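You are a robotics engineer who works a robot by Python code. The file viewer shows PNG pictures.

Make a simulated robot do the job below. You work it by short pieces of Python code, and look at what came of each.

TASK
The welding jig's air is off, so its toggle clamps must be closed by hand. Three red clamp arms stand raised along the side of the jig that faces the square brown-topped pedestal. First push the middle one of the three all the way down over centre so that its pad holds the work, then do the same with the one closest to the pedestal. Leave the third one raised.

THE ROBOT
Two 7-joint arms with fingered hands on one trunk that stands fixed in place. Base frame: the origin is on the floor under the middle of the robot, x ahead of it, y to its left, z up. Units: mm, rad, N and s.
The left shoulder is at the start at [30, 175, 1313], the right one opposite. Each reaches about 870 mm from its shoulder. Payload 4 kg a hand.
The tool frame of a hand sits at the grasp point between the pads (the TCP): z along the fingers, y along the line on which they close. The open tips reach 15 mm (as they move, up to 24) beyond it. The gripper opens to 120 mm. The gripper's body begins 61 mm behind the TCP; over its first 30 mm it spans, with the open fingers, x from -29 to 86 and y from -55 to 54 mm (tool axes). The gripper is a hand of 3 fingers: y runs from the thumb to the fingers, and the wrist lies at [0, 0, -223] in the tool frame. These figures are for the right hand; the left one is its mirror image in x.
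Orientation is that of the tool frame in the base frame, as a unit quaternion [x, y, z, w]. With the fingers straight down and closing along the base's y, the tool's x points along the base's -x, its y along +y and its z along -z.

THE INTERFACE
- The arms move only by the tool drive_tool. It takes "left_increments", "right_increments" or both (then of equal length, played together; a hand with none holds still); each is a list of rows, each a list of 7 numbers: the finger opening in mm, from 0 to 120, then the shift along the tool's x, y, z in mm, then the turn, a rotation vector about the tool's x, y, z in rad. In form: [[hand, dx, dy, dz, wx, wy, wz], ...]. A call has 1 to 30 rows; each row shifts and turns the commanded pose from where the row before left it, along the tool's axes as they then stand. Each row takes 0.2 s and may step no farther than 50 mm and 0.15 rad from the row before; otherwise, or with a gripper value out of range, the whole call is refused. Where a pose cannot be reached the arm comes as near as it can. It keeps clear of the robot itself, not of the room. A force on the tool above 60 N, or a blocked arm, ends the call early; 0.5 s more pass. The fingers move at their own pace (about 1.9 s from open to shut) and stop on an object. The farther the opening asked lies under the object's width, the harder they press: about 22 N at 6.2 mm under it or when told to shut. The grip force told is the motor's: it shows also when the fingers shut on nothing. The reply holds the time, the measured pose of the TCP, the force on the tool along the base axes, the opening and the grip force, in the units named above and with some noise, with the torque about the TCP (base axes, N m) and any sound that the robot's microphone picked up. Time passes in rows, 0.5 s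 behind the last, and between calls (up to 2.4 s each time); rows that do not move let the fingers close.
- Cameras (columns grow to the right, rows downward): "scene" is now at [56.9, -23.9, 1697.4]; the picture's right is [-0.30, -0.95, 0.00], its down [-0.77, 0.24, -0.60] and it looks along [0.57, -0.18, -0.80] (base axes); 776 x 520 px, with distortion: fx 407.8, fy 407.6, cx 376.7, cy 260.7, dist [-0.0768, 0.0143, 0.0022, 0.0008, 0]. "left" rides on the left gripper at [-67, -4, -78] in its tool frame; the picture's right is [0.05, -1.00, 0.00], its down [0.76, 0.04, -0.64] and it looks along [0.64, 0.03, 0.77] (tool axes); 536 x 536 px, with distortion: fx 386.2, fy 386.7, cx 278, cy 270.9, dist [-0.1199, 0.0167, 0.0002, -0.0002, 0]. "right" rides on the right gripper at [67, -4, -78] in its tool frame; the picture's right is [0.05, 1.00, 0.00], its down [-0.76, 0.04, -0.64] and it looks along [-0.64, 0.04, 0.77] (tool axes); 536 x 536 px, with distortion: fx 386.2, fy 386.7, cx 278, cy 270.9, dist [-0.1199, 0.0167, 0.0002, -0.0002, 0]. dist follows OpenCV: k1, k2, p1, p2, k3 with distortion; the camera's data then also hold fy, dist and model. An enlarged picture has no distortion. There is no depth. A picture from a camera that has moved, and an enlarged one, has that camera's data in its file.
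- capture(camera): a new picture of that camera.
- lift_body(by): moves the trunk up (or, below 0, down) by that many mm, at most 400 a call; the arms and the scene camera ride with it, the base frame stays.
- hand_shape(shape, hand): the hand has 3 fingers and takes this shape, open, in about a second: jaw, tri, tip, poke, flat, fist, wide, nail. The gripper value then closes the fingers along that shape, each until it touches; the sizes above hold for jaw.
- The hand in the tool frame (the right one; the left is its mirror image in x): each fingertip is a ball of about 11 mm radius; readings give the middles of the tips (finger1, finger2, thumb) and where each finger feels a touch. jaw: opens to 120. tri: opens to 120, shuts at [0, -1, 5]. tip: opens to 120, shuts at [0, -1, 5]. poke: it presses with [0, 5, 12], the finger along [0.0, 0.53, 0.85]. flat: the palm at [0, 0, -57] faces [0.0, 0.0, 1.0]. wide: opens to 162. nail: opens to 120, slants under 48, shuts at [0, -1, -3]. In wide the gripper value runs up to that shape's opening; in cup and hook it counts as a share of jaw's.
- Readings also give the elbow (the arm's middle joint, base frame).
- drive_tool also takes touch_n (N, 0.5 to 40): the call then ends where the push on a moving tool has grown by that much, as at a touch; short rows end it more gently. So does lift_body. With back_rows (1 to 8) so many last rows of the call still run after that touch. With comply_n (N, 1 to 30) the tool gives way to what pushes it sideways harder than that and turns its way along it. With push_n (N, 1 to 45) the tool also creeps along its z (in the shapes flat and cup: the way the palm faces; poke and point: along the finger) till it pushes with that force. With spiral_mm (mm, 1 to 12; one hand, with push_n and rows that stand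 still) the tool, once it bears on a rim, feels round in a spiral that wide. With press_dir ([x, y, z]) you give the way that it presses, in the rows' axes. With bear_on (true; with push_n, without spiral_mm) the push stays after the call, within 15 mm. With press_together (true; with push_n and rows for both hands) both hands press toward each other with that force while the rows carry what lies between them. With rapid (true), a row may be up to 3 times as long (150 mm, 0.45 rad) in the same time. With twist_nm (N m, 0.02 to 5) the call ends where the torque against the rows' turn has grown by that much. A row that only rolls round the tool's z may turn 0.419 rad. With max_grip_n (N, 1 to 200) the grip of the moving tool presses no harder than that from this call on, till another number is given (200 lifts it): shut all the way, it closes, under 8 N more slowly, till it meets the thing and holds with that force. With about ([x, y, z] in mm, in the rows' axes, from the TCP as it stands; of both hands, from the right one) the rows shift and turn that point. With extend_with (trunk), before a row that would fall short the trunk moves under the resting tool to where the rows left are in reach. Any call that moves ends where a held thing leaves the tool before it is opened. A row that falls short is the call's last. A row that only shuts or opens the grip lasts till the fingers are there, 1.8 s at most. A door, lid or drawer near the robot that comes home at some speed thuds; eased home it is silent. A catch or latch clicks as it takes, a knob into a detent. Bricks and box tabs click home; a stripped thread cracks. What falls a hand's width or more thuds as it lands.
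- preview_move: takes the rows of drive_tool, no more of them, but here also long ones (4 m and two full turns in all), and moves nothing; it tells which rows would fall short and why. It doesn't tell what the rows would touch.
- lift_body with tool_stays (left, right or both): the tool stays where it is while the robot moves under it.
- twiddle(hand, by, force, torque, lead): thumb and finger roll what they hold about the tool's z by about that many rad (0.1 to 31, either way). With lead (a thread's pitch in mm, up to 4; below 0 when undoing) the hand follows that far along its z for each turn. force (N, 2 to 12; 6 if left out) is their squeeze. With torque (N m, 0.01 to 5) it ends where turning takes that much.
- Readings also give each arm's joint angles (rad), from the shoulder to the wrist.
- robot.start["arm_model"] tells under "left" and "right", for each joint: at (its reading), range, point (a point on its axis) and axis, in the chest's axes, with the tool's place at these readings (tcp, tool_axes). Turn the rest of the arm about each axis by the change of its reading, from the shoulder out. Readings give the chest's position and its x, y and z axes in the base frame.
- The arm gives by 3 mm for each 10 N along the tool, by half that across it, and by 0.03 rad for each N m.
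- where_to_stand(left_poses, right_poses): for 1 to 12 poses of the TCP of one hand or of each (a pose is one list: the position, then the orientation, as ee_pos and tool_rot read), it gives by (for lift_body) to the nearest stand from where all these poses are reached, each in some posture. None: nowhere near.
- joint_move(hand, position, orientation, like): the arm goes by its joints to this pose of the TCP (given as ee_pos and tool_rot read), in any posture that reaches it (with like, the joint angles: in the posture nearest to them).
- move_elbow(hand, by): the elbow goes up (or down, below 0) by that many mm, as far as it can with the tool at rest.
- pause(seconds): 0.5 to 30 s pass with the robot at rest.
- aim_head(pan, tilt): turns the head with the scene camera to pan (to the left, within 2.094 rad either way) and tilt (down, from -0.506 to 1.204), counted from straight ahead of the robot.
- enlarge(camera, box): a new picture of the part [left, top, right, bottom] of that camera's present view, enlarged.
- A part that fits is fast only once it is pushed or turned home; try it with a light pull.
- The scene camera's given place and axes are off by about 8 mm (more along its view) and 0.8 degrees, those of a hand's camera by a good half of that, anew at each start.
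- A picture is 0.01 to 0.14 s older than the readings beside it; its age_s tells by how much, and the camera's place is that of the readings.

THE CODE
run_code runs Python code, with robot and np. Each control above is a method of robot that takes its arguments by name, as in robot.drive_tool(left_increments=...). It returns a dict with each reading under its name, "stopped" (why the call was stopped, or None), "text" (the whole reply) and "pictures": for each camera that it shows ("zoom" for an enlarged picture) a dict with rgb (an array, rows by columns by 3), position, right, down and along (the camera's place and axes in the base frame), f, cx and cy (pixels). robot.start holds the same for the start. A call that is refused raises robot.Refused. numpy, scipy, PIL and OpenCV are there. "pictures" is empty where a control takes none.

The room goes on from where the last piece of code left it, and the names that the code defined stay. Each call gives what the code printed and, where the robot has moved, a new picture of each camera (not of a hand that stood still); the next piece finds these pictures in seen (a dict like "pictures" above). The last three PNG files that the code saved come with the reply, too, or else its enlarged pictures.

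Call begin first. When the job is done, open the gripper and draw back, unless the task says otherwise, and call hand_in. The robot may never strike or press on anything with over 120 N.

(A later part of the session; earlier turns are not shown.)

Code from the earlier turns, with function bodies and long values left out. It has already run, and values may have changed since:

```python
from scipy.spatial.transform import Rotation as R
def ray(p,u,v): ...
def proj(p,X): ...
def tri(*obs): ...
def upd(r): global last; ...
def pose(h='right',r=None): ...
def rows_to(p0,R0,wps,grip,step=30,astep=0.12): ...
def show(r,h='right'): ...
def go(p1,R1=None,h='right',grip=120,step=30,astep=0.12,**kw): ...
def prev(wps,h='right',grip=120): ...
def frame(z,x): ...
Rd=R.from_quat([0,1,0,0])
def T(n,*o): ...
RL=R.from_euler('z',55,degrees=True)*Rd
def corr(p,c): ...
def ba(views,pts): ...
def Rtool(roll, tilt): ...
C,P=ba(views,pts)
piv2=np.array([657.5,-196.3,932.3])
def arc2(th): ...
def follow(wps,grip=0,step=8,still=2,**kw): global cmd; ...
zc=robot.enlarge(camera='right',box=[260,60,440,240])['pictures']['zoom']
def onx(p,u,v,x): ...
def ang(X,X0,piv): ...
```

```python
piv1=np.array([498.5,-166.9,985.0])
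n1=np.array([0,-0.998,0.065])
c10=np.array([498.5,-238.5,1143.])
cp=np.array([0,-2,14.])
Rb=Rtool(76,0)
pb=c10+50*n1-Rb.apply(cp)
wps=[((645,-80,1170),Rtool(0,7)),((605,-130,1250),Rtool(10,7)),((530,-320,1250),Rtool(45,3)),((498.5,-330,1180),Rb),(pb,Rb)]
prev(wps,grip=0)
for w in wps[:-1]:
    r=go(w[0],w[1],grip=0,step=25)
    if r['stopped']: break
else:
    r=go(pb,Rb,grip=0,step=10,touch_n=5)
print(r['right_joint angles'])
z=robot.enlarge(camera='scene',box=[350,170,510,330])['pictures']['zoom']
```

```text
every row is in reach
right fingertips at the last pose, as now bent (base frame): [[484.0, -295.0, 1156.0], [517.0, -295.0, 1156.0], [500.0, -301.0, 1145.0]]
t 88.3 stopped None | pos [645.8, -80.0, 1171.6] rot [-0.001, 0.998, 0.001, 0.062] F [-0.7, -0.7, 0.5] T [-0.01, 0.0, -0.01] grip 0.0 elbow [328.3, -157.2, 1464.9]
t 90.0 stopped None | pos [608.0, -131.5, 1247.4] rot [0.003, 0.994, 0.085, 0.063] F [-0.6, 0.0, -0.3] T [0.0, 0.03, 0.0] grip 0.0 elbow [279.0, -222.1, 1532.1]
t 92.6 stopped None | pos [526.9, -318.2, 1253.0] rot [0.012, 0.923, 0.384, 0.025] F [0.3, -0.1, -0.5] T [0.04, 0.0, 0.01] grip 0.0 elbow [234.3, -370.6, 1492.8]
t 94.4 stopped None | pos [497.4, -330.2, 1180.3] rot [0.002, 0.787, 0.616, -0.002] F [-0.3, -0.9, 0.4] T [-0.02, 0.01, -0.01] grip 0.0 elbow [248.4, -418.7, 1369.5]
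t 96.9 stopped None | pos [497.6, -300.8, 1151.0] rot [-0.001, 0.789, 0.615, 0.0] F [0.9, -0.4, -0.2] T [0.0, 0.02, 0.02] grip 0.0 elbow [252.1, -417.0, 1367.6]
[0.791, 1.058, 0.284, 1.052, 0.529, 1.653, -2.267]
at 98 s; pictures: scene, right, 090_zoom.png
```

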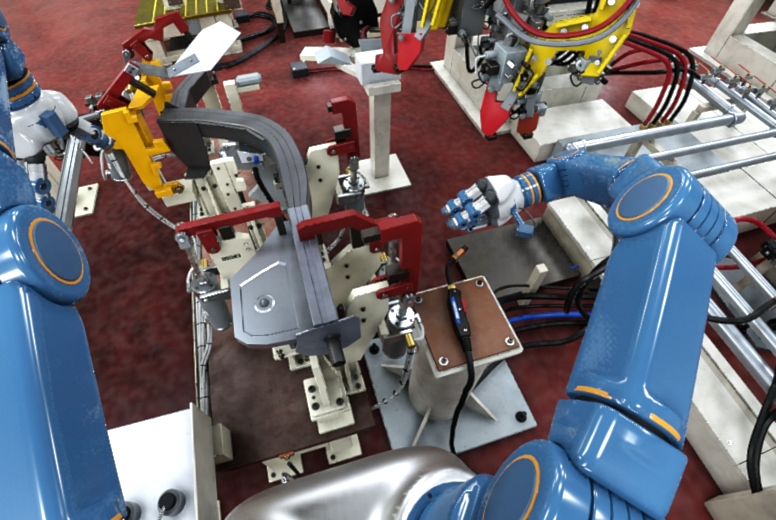

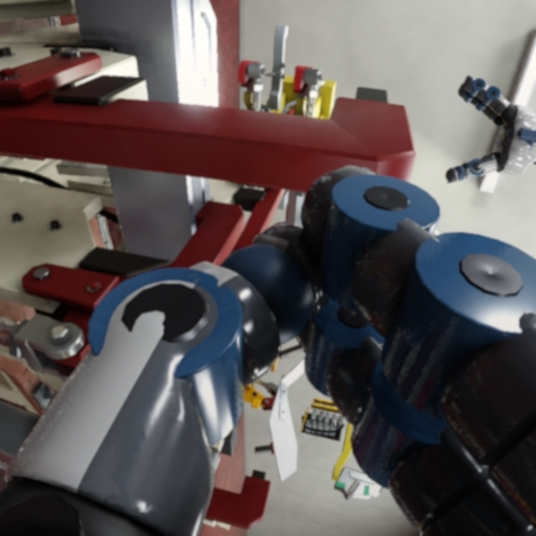

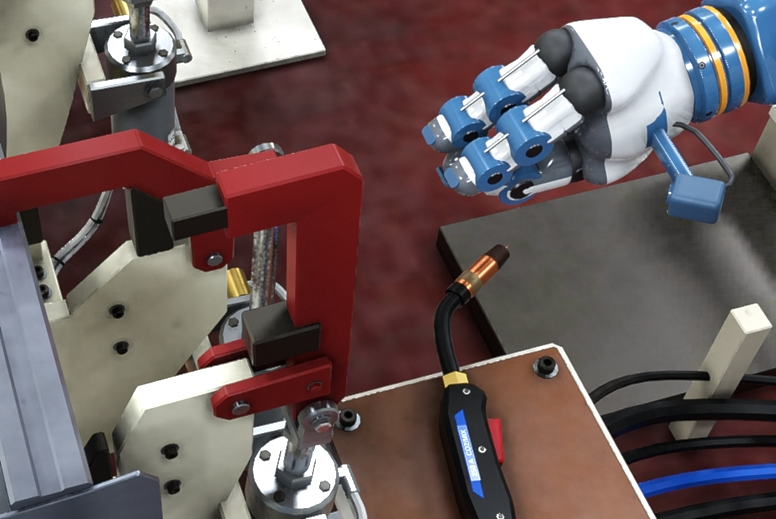

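```python
r4=seen['right']
for n in ['C1chtop','C1chback','C1tip','C1pad','C1pivot','C1link','C1chtopfar']:
    print(n,proj(corr(r4,C[1]),P[n])[0].round())
print('back face edges',proj(corr(r4,C[1]),[[490,-242,1090],[507,-242,1090]]).round())
r=go(c10+22*n1-Rb.apply(cp),Rb,grip=0,step=10,touch_n=4)
r=go(c10-6*n1-Rb.apply(cp),Rb,grip=0,step=3,touch_n=3)
p0,R0=pose();print('contact pt',p0+R0.apply(cp), r['right_fingertips'])
z=robot.enlarge(camera='scene',box=[350,170,510,330])['pictures']['zoom']
```

```text
C1chtop [414. 151.]
C1chback [379. 157.]
C1tip [401. 106.]
C1pad [384.  89.]
C1pivot [69. 52.]
C1link [10. 72.]
C1chtopfar [409. 190.]
back face edges [[176. 134.]
 [180. 175.]]
t 101.2 stopped None | pos [499.6, -273.6, 1149.9] rot [-0.001, 0.789, 0.615, 0.001] F [-0.4, 0.1, 0.7] T [0.0, -0.01, 0.0] grip 0.0 elbow [253.7, -412.4, 1378.7]
t 103.8 stopped stopped in row 9 (right hand): the force on the tool changed by as much as was asked; the commanded pose now lies on the row's line, as far along as the tool got | pos [498.4, -254.6, 1147.9] rot [-0.001, 0.789, 0.615, 0.0] F [0.2, 0.2, 0.4] T [0.03, -0.03, -0.03] grip 0.0 elbow [255.2, -412.3, 1384.0]
contact pt [ 498.3859465  -241.5117869  1142.54290375] [[15.7, 5.1, 5.8], [-16.7, 5.2, 6.8], [-0.1, -6.7, 3.1]]
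at 104 s; pictures: scene, right, 094_zoom.png
```

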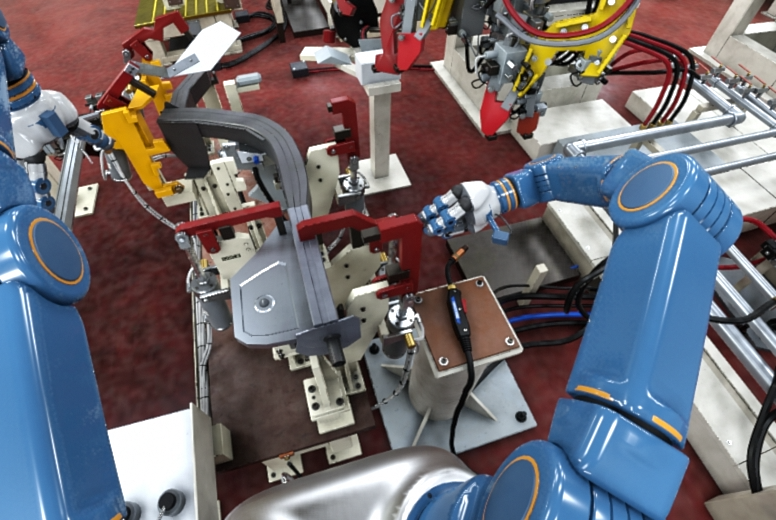

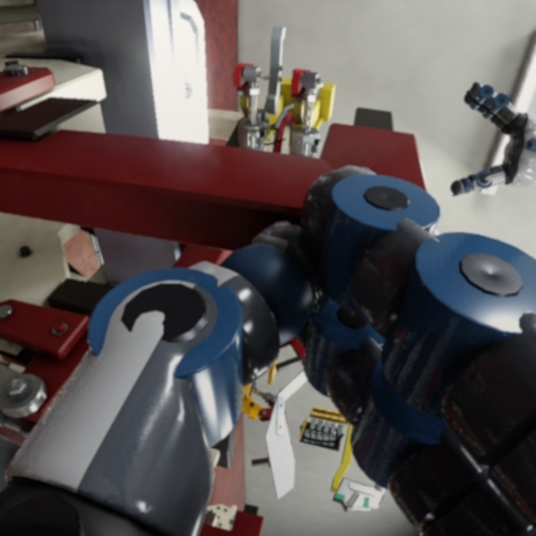

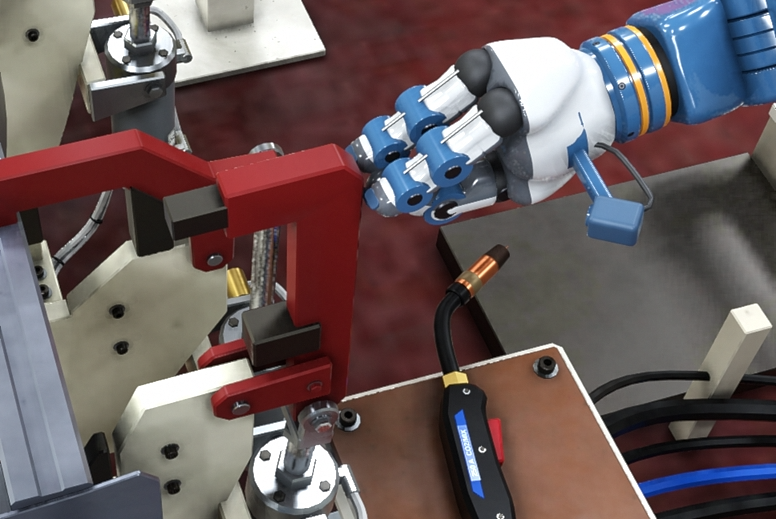

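```python
c1c=np.array([498.5,-240.5,1142.5])
def arc1(th):
    c=piv1+R.from_euler('x',-th,degrees=True).apply(c1c-piv1)
    Rt=Rtool(max(0,76-th*76/88),0)
    return c-Rt.apply(cp),Rt
cmd=list(pose());th=0
for t in [3,6,12,21,33,45]:
    r=follow([arc1(a) for a in np.arange(th+1.5,t+.01,1.5)]);th=t
    if r['stopped'] or np.linalg.norm(r['right_force'])>35: break
z=robot.enlarge(camera='scene',box=[270,170,450,350])['pictures']['zoom']
```

```text
t 107.3 stopped None | pos [498.2, -252.9, 1151.6] rot [0.004, 0.804, 0.595, 0.0] F [1.5, -8.3, 1.1] T [-0.1, -0.03, -0.03] grip 0.0 elbow [251.5, -410.0, 1400.7]
   > right_touch: [-, [-11.5, 6.6, 9.4], [3.0, -6.7, 15.6]]
    err [-0.3 -7.9 -0.5] [[15.7, 5.1, 5.8], [-16.8, 3.4, 4.9], [-0.3, -7.5, 3.7]]
t 108.2 stopped None | pos [499.0, -251.1, 1153.1] rot [0.004, 0.82, 0.573, 0.002] F [-0.2, -19.6, -2.0] T [-0.28, -0.01, 0.09] grip 0.0 elbow [249.5, -406.4, 1411.0]
   > right_touch: [-, [-10.8, 4.8, 10.7], [4.1, -9.0, 16.4]]
    err [  0.5 -14.9  -2.7] [[15.7, 5.1, 5.8], [-16.8, 3.4, 4.9], [-0.2, -9.2, 4.4]]
t 109.5 stopped None | pos [498.5, -233.1, 1161.0] rot [0.006, 0.844, 0.536, -0.001] F [-1.4, -18.7, 0.1] T [-0.26, 0.04, 0.07] grip 0.0 elbow [249.9, -396.0, 1441.0]
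   > right_touch: [-, [-10.0, 4.4, 10.1], [5.2, -9.3, 17.4]]
    err [  0. -15.  -1.] [[15.7, 5.1, 5.8], [-16.8, 3.4, 4.9], [-0.2, -9.2, 4.4]]
t 111.2 stopped None | pos [497.8, -204.0, 1169.1] rot [0.004, 0.878, 0.479, 0.001] F [-1.2, -19.0, 2.9] T [-0.27, 0.05, 0.09] grip 0.0 elbow [248.8, -375.3, 1472.1]
   > right_touch: [-, [-10.9, 6.1, 10.0], [2.9, -8.2, 17.4]]
    err [ -0.7 -14.    1.5] [[15.7, 5.1, 5.8], [-16.8, 3.4, 4.9], [0.1, -8.3, 2.8]]
t 113.3 stopped None | pos [497.8, -163.6, 1171.4] rot [0.002, 0.917, 0.398, 0.001] F [-2.3, -13.7, 7.8] T [-0.2, 0.04, 0.06] grip 0.0 elbow [247.7, -343.1, 1502.8]
   > right_touch: [-, -, [1.9, -6.9, 15.4]]
    err [ -0.7 -11.8   3.3] [[15.7, 5.1, 5.8], [-16.8, 5.5, 5.4], [0.1, -8.3, 2.8]]
t 115.4 stopped None | pos [498.1, -123.2, 1166.0] rot [0.004, 0.949, 0.316, -0.001] F [-1.4, -11.8, 9.9] T [-0.14, 0.05, 0.06] grip 0.0 elbow [252.6, -305.4, 1525.5]
   > right_touch: [-, -, [2.0, -6.1, 15.1]]
    err [-0.4 -8.8  5.2] [[15.7, 5.1, 5.8], [-17.4, 4.9, 6.3], [0.3, -7.9, 3.5]]
at 115 s; pictures: scene, right, 102_zoom.png
```

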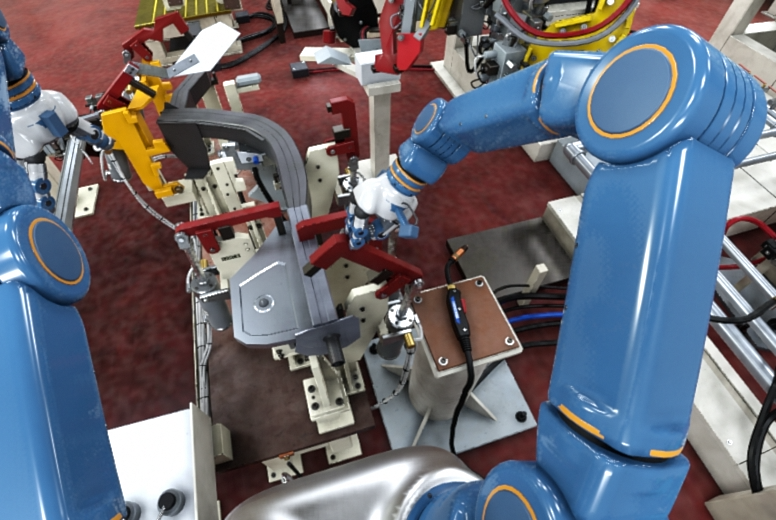

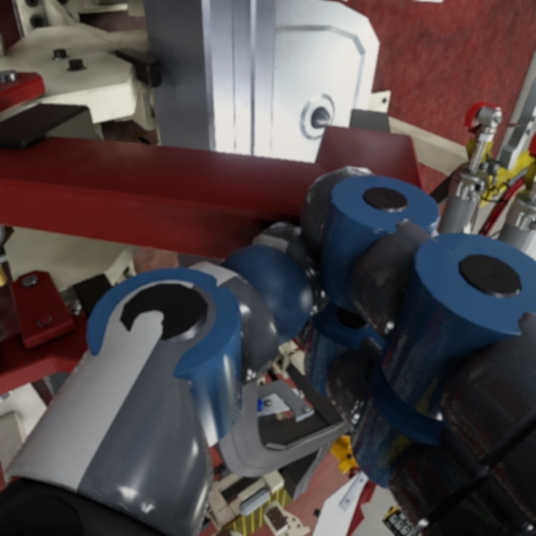

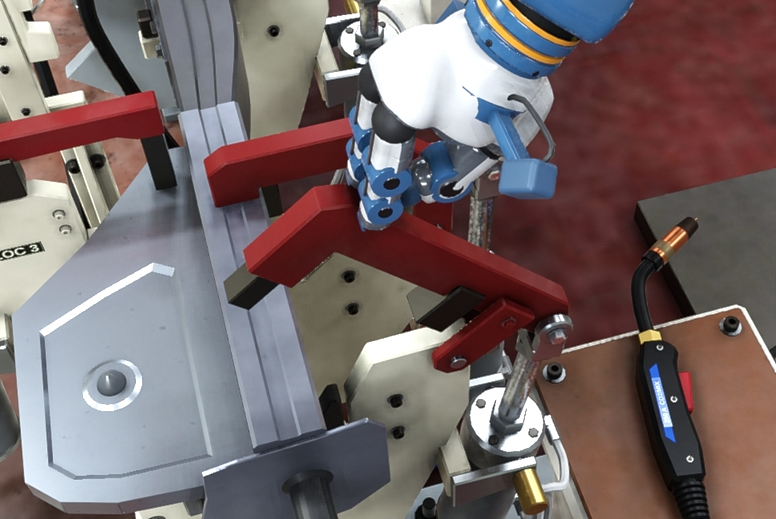

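```python
for t in [57,69,78,82.5,85.5,87,88.5,90,91.5,93]:
    r=follow([arc1(a) for a in np.arange(th+1.5,t+.01,1.5)],still=3);th=t
    if r['stopped'] or np.linalg.norm(r['right_force'])>22: break
print(th)
za=robot.enlarge(camera='left',box=[320,200,460,340])['pictures']['zoom']
zb=robot.enlarge(camera='right',box=[0,0,220,220])['pictures']['zoom']
z=robot.enlarge(camera='scene',box=[240,190,420,370])['pictures']['zoom']
```

```text
t 117.7 stopped None | pos [498.9, -87.4, 1152.9] rot [0.004, 0.973, 0.23, 0.001] F [-2.8, -7.7, 10.6] T [-0.08, 0.1, -0.03] grip 0.0 elbow [262.0, -262.2, 1535.1]
   > right_touch: [-, -, [2.0, -5.1, 14.2]]
    err [ 0.4 -8.   7. ] [[15.7, 5.1, 5.8], [-17.4, 4.9, 6.3], [-0.2, -6.5, 1.9]]
t 120.0 stopped None | pos [498.2, -52.3, 1130.2] rot [0.004, 0.99, 0.142, -0.001] F [-0.6, -5.1, 12.6] T [-0.08, 0.01, -0.04] grip 0.0 elbow [276.6, -203.1, 1540.1]
   > right_touch: [-, -, [0.2, -4.2, 14.0]]
    err [-0.3 -4.   6.1] [[15.6, 6.2, 5.9], [-17.4, 4.9, 6.3], [-0.2, -6.5, 1.9]]
t 121.9 stopped None | pos [498.4, -31.2, 1110.2] rot [0.005, 0.997, 0.074, -0.001] F [-0.8, -2.5, 11.9] T [-0.07, -0.01, 0.0] grip 0.0 elbow [286.3, -158.5, 1529.4]
   > right_touch: [-, -, [0.1, -3.9, 13.5]]
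    err [-0.1 -2.9  6.3] [[15.6, 6.2, 5.9], [-17.4, 4.9, 6.3], [-0.2, -6.5, 1.9]]
t 123.2 stopped None | pos [499.4, -20.7, 1098.9] rot [0.002, 0.999, 0.04, 0.001] F [-2.1, -1.5, 10.6] T [-0.09, 0.05, 0.0] grip 0.0 elbow [286.2, -128.1, 1526.2]
   > right_touch: [-, -, [1.7, -4.4, 13.6]]
    err [ 0.9 -1.2  6.3] [[15.6, 6.2, 5.9], [-17.4, 4.9, 6.3], [-0.2, -6.5, 1.9]]
t 124.3 stopped None | pos [499.0, -15.2, 1091.3] rot [0.004, 1.0, 0.02, -0.002] F [-3.5, -0.2, 9.8] T [-0.05, -0.01, 0.0] grip 0.0 elbow [285.8, -117.7, 1518.1]
   > right_touch: [-, -, [-1.0, -2.5, 12.9]]
    err [ 0.5 -1.   6.5] [[15.6, 6.2, 5.9], [-17.4, 4.9, 6.3], [-0.3, -5.7, 2.7]]
t 125.2 stopped None | pos [498.2, -11.8, 1087.3] rot [0.003, 1.0, 0.006, 0.0] F [-3.4, -0.8, 11.1] T [-0.03, 0.08, -0.04] grip 0.0 elbow [290.3, -105.5, 1516.2]
   > right_touch: [-, -, [0.5, -2.3, 13.0]]
    err [-0.3 -0.1  6.5] [[15.6, 6.2, 5.9], [-17.4, 4.9, 6.3], [-0.3, -5.7, 2.7]]
t 126.3 stopped None | pos [499.8, -10.3, 1082.8] rot [0.002, 1.0, 0.0, 0.0] F [-2.1, 1.8, 11.2] T [-0.02, 0.04, -0.02] grip 0.0 elbow [289.3, -102.1, 1512.2]
   > right_touch: [-, -, [0.5, -2.1, 12.8]]
    err [ 1.3 -0.9  6.1] [[15.6, 6.2, 5.9], [-17.4, 4.9, 6.3], [-0.1, -4.7, 1.3]]
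t 127.4 stopped None | pos [499.2, -7.5, 1079.8] rot [0.002, 1.0, 0.0, 0.0] F [-1.3, 0.2, 11.4] T [0.0, 0.04, -0.02] grip 0.0 elbow [293.1, -102.6, 1510.1]
   > right_touch: [-, -, [-0.1, -3.0, 13.2]]
    err [ 0.7 -0.1  7.2] [[15.6, 6.2, 5.9], [-17.4, 4.9, 6.3], [-0.1, -4.7, 1.3]]
t 128.6 stopped None | pos [499.7, -5.0, 1074.9] rot [0.002, 1.0, 0.0, 0.0] F [-1.0, 1.9, 12.3] T [-0.02, 0.06, -0.01] grip 0.0 elbow [291.1, -95.7, 1505.5]
   > right_touch: [-, -, [-0.4, -3.1, 12.4]]
    err [1.2 0.5 6.4] [[15.6, 6.2, 5.9], [-17.4, 4.9, 6.3], [-0.1, -4.7, 1.3]]
t 129.7 stopped None | pos [497.9, -4.0, 1072.0] rot [0.002, 1.0, -0.001, 0.001] F [0.0, -0.2, 15.5] T [-0.03, 0.0, 0.02] grip 0.0 elbow [292.3, -99.0, 1505.4]
   > right_touch: [-, -, [1.3, -2.8, 13.2]]
    err [-0.6 -0.2  7.7] [[15.6, 6.2, 5.9], [-17.4, 4.9, 6.3], [-0.1, -4.7, 1.3]]
93
at 131 s; pictures: scene, right, 114_zoom.png, 115_zoom.png, 116_zoom.png
```

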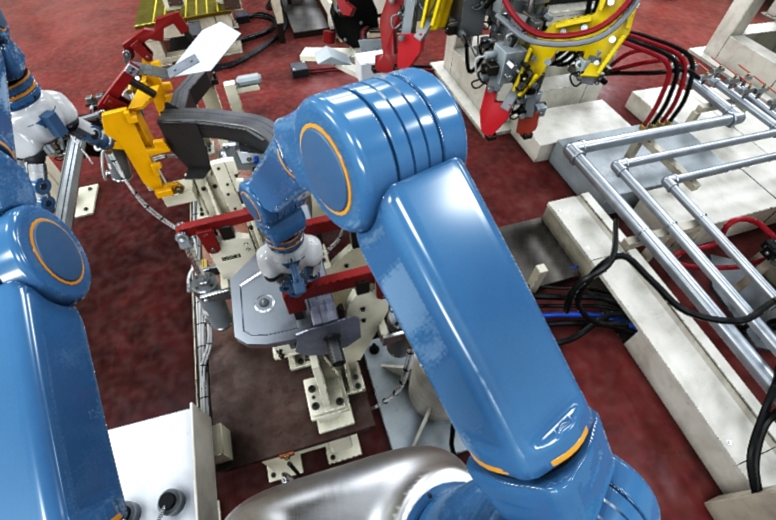

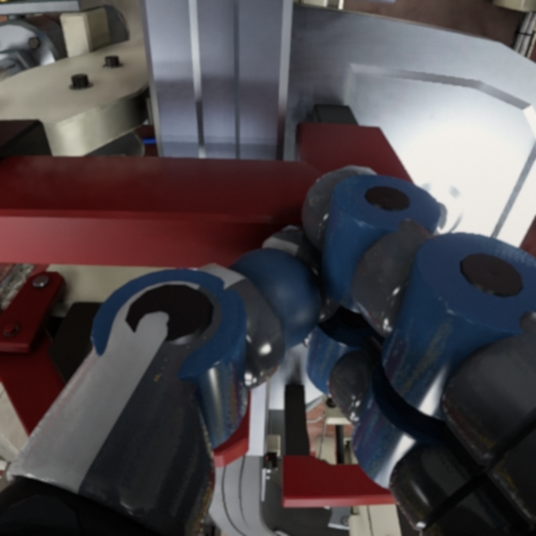

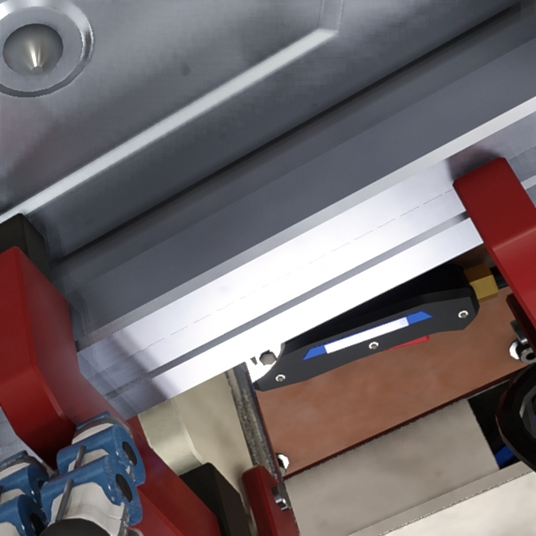

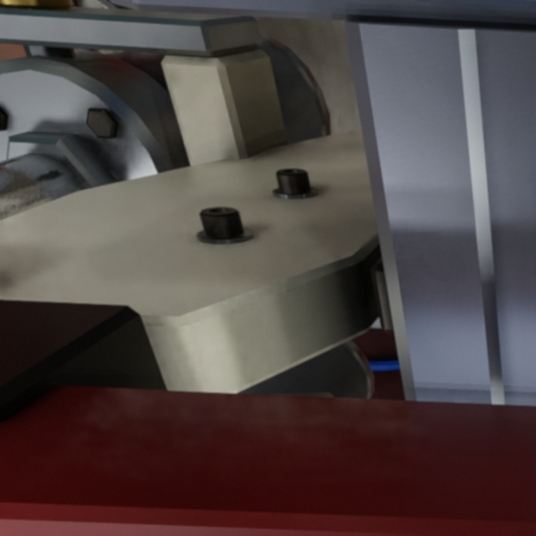

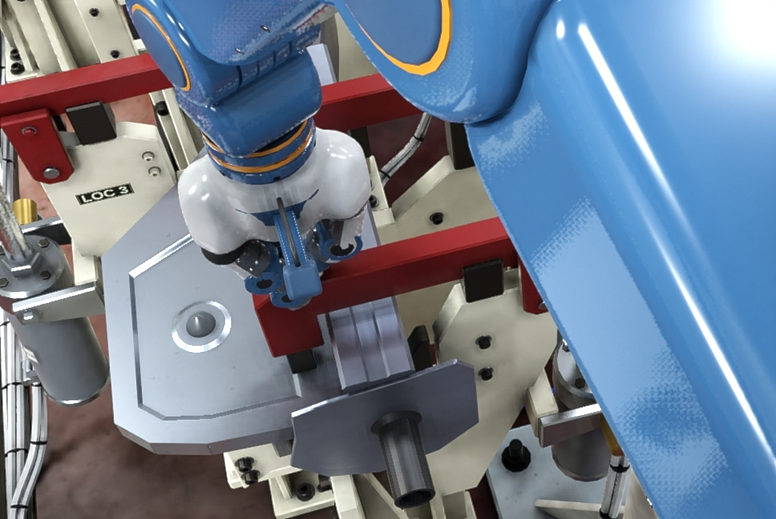

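```python
pc=cmd[0].copy()
for k in range(1,9):
    r=follow([(pc+np.array([0,0.4*k,-4.0*k]),Rtool(0,0))],step=3,still=3)
    if r['stopped'] or np.linalg.norm(r['right_force'])>46: break
za=robot.enlarge(camera='left',box=[280,210,400,330])['pictures']['zoom']
r=follow([(np.array([498.5,-4,1078.]),Rtool(0,0))],step=6,still=1)
r=follow([(np.array([498.5,-10,1120.]),Rtool(0,0))],step=10,still=2)
za2=robot.enlarge(camera='left',box=[280,210,400,330])['pictures']['zoom']
zb=robot.enlarge(camera='right',box=[240,20,440,220])['pictures']['zoom']
```

```text
t 134.3 stopped None | pos [499.4, -6.7, 1070.9] rot [0.001, 1.0, -0.002, 0.001] F [-2.4, -4.1, 23.0] T [-0.08, 0.06, -0.03] grip 0.0 elbow [292.9, -94.2, 1507.3]
   > right_touch: [-, -, [1.1, -0.9, 11.8]]
    err [ 0.9 -3.3 10.6] [[16.4, 4.7, 6.2], [-17.3, 4.2, 4.6], [-0.2, -2.9, 0.7]]
t 136.1 stopped None | pos [499.6, -6.7, 1068.3] rot [0.002, 1.0, 0.002, 0.003] F [-0.2, -5.1, 25.5] T [0.01, 0.03, -0.01] grip 0.0 elbow [295.1, -98.0, 1501.6]
   > right_touch: [-, -, [2.5, 2.8, 6.9]]
    err [ 1.1 -3.7 12. ] [[19.5, 2.1, 4.5], [-18.4, 2.2, 4.6], [-0.4, -0.6, -4.0]]
t 137.4 stopped None | pos [499.7, -6.2, 1068.3] rot [0.002, 1.0, 0.002, 0.003] F [-1.3, -9.0, 34.0] T [0.01, 0.15, 0.04] grip 0.0 elbow [294.9, -98.3, 1501.6]
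   > right_touch: [-, -, [3.3, 3.5, 8.7]]
    err [ 1.2 -3.6 16. ] [[18.9, 3.4, 4.6], [-18.8, 2.8, 6.0], [-0.5, 1.4, -2.8]]
t 138.8 stopped None | pos [499.3, -7.2, 1066.7] rot [0.002, 1.0, 0.002, 0.003] F [-4.5, -10.5, 40.3] T [0.03, 0.17, 0.04] grip 0.0 elbow [298.8, -100.0, 1501.4]
   > right_touch: [-, -, [2.2, 5.4, 7.3]]
    err [ 0.8 -5.  18.4] [[18.9, 3.4, 4.6], [-18.8, 2.8, 6.0], [-0.1, 0.8, -4.3]]
t 139.9 stopped None | pos [500.0, -8.0, 1066.3] rot [0.002, 1.0, 0.002, 0.004] F [-5.5, -13.8, 48.0] T [0.12, 0.17, 0.08] grip 0.0 elbow [298.8, -100.0, 1501.4]
   > right_touch: [-, -, [3.7, 5.3, 6.5]]
    err [ 1.5 -6.2 22. ] [[18.9, 3.4, 4.6], [-18.9, 3.3, 5.5], [-0.4, 1.2, -3.9]]
t 141.8 stopped None | pos [498.8, -6.0, 1079.3] rot [0.002, 1.0, -0.001, -0.002] F [0.3, -0.3, 0.3] T [0.0, -0.02, 0.0] grip 0.0 elbow [290.6, -100.1, 1510.9]
    err [ 0.3 -2.   1.3] [[15.5, 4.8, 6.3], [-17.0, 5.5, 4.7], [0.1, -6.1, 1.9]]
t 143.7 stopped None | pos [499.8, -12.0, 1119.6] rot [0.002, 1.0, 0.0, -0.002] F [0.7, -0.3, 0.6] T [-0.01, 0.01, 0.02] grip 0.0 elbow [276.6, -111.9, 1530.2]
    err [ 1.3 -2.  -0.4] [[17.6, 1.2, 3.5], [-17.7, 1.5, 2.7], [-0.4, -2.1, -0.1]]
at 144 s; pictures: scene, right, 123_zoom.png, 126_zoom.png, 127_zoom.png
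```

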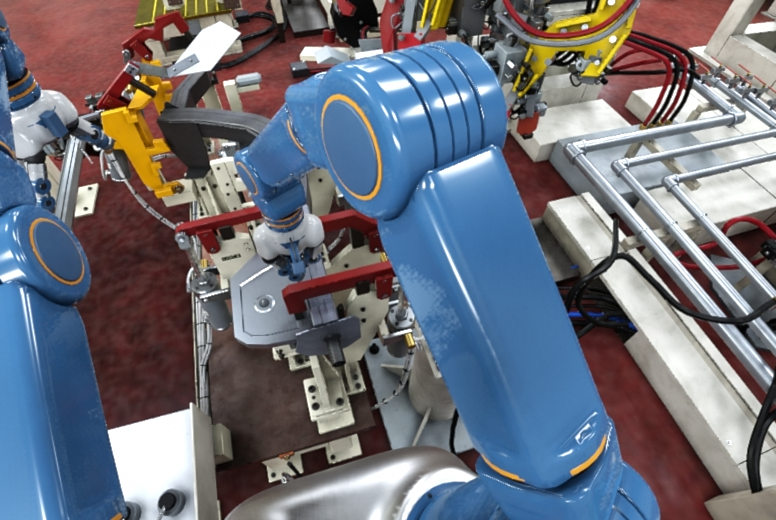

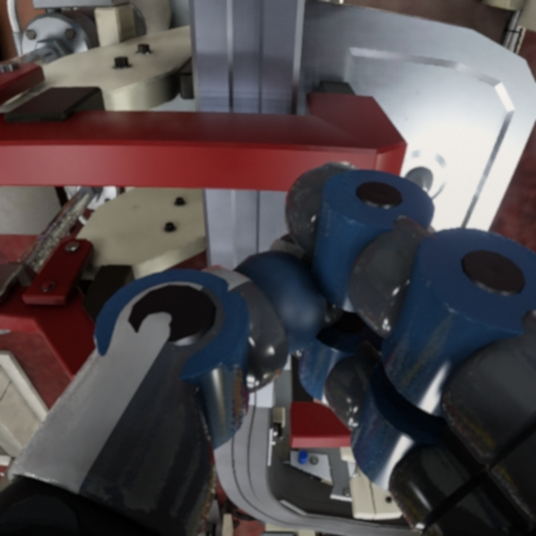

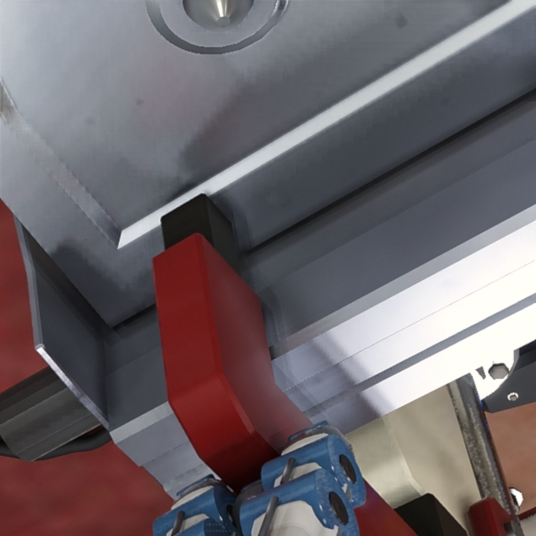

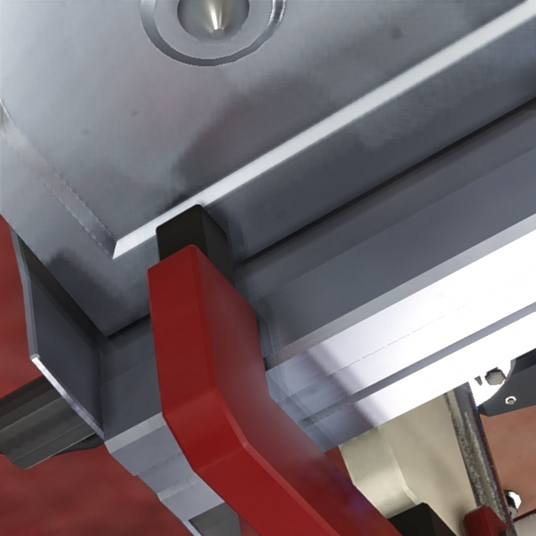

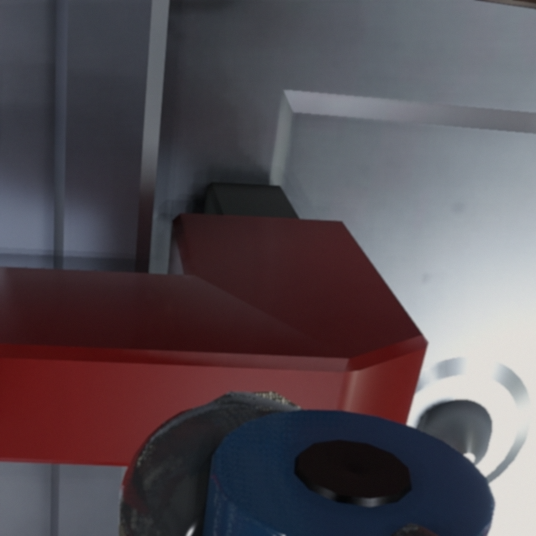

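```python
r=go((490,-30,1220),Rd,grip=0,step=25)
r=go((414,-300,1290),Rd,grip=0,step=30)
r=upd(robot.drive_tool(right_increments=[[120,0,0,0,0,0,0]]*2));show(r)
r=go((540,290,1310),RL,h='left')
r=upd(robot.pause(seconds=4));show(r)
z1=robot.enlarge(camera='scene',box=[260,190,440,350])['pictures']['zoom']
z2=robot.enlarge(camera='scene',box=[270,80,420,230])['pictures']['zoom']
z3=robot.enlarge(camera='right',box=[270,40,536,306])['pictures']['zoom']
```

```text
t 145.2 stopped None | pos [489.6, -30.8, 1220.8] rot [0.002, 1.0, 0.0, -0.001] F [0.2, 0.0, 0.2] T [-0.04, 0.04, -0.02] grip 0.0 elbow [231.4, -139.3, 1576.0]
t 148.0 stopped None | pos [415.2, -298.3, 1290.0] rot [-0.002, 1.0, 0.001, -0.001] F [-0.2, -0.2, 0.4] T [-0.02, 0.01, 0.0] grip 0.0 elbow [122.7, -275.6, 1620.1]
t 149.5 stopped None | pos [415.2, -298.1, 1290.1] rot [-0.002, 1.0, 0.001, -0.001] F [-1.5, -0.3, 0.2] T [0.0, 0.0, 0.05] grip 119.9 elbow [122.7, -275.6, 1620.1]
t 151.0 stopped None | pos [539.3, 289.1, 1311.1] rot [-0.463, 0.887, 0.0, 0.002] F [-0.3, 0.1, 0.4] T [0.0, -0.02, 0.01] grip 119.8 elbow [233.5, 248.7, 1570.5]
t 155.0 stopped None | pos [415.1, -298.2, 1290.1] rot [-0.002, 1.0, 0.001, -0.001] F [-0.2, 1.0, 0.8] T [-0.02, 0.0, 0.0] grip 118.8 elbow [122.7, -275.6, 1620.1]
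at 155 s; pictures: scene, right, left, 134_zoom.png, 135_zoom.png, 136_zoom.png
```

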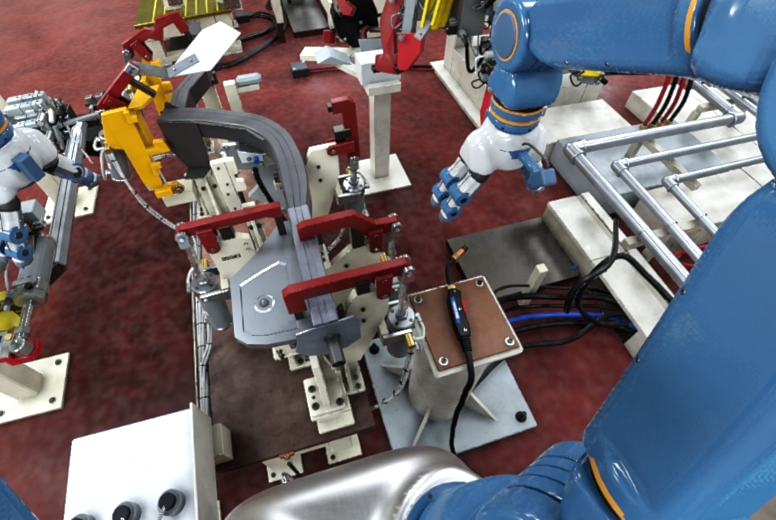

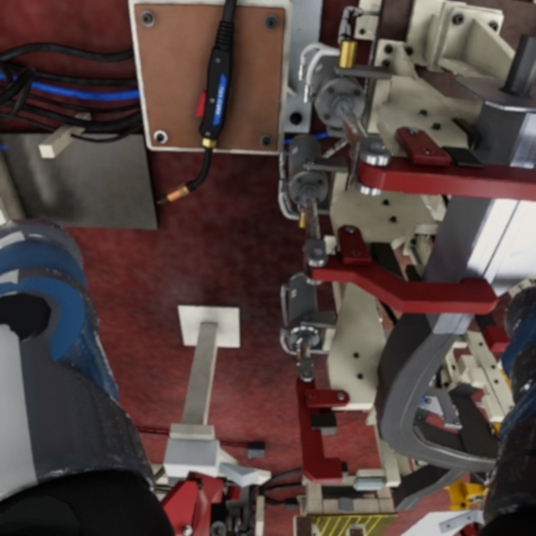

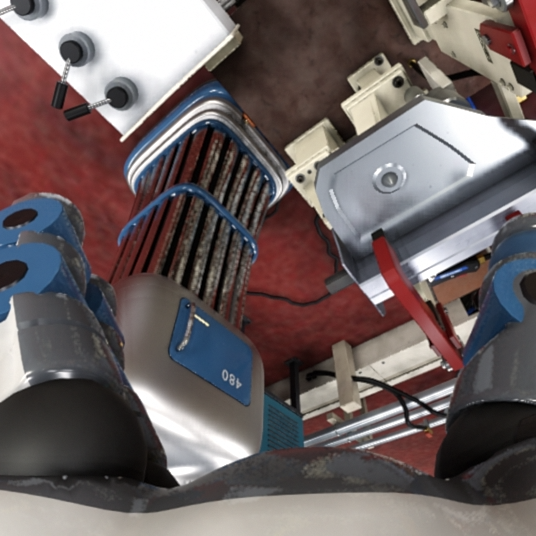

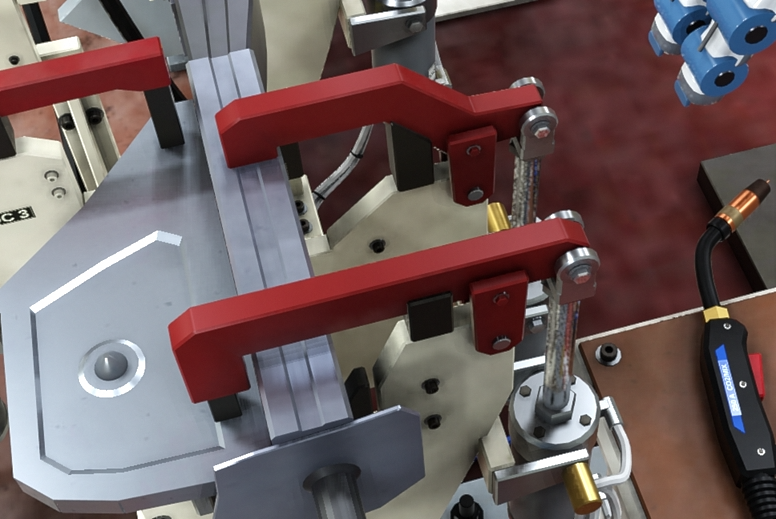

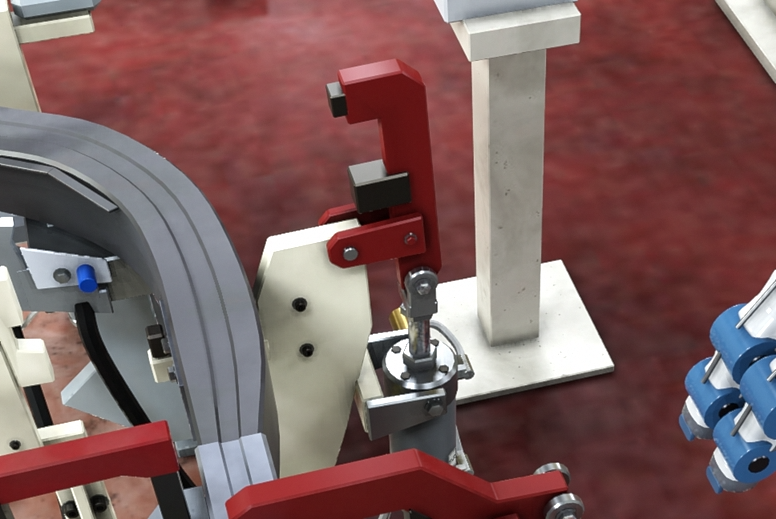

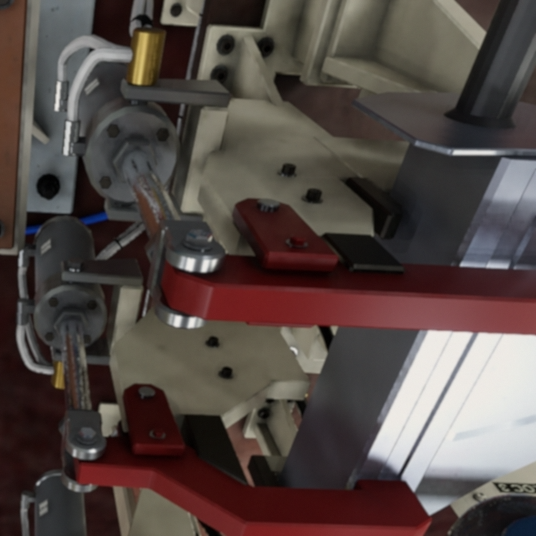

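Request:
hand_in()

```text
Handed in.
```

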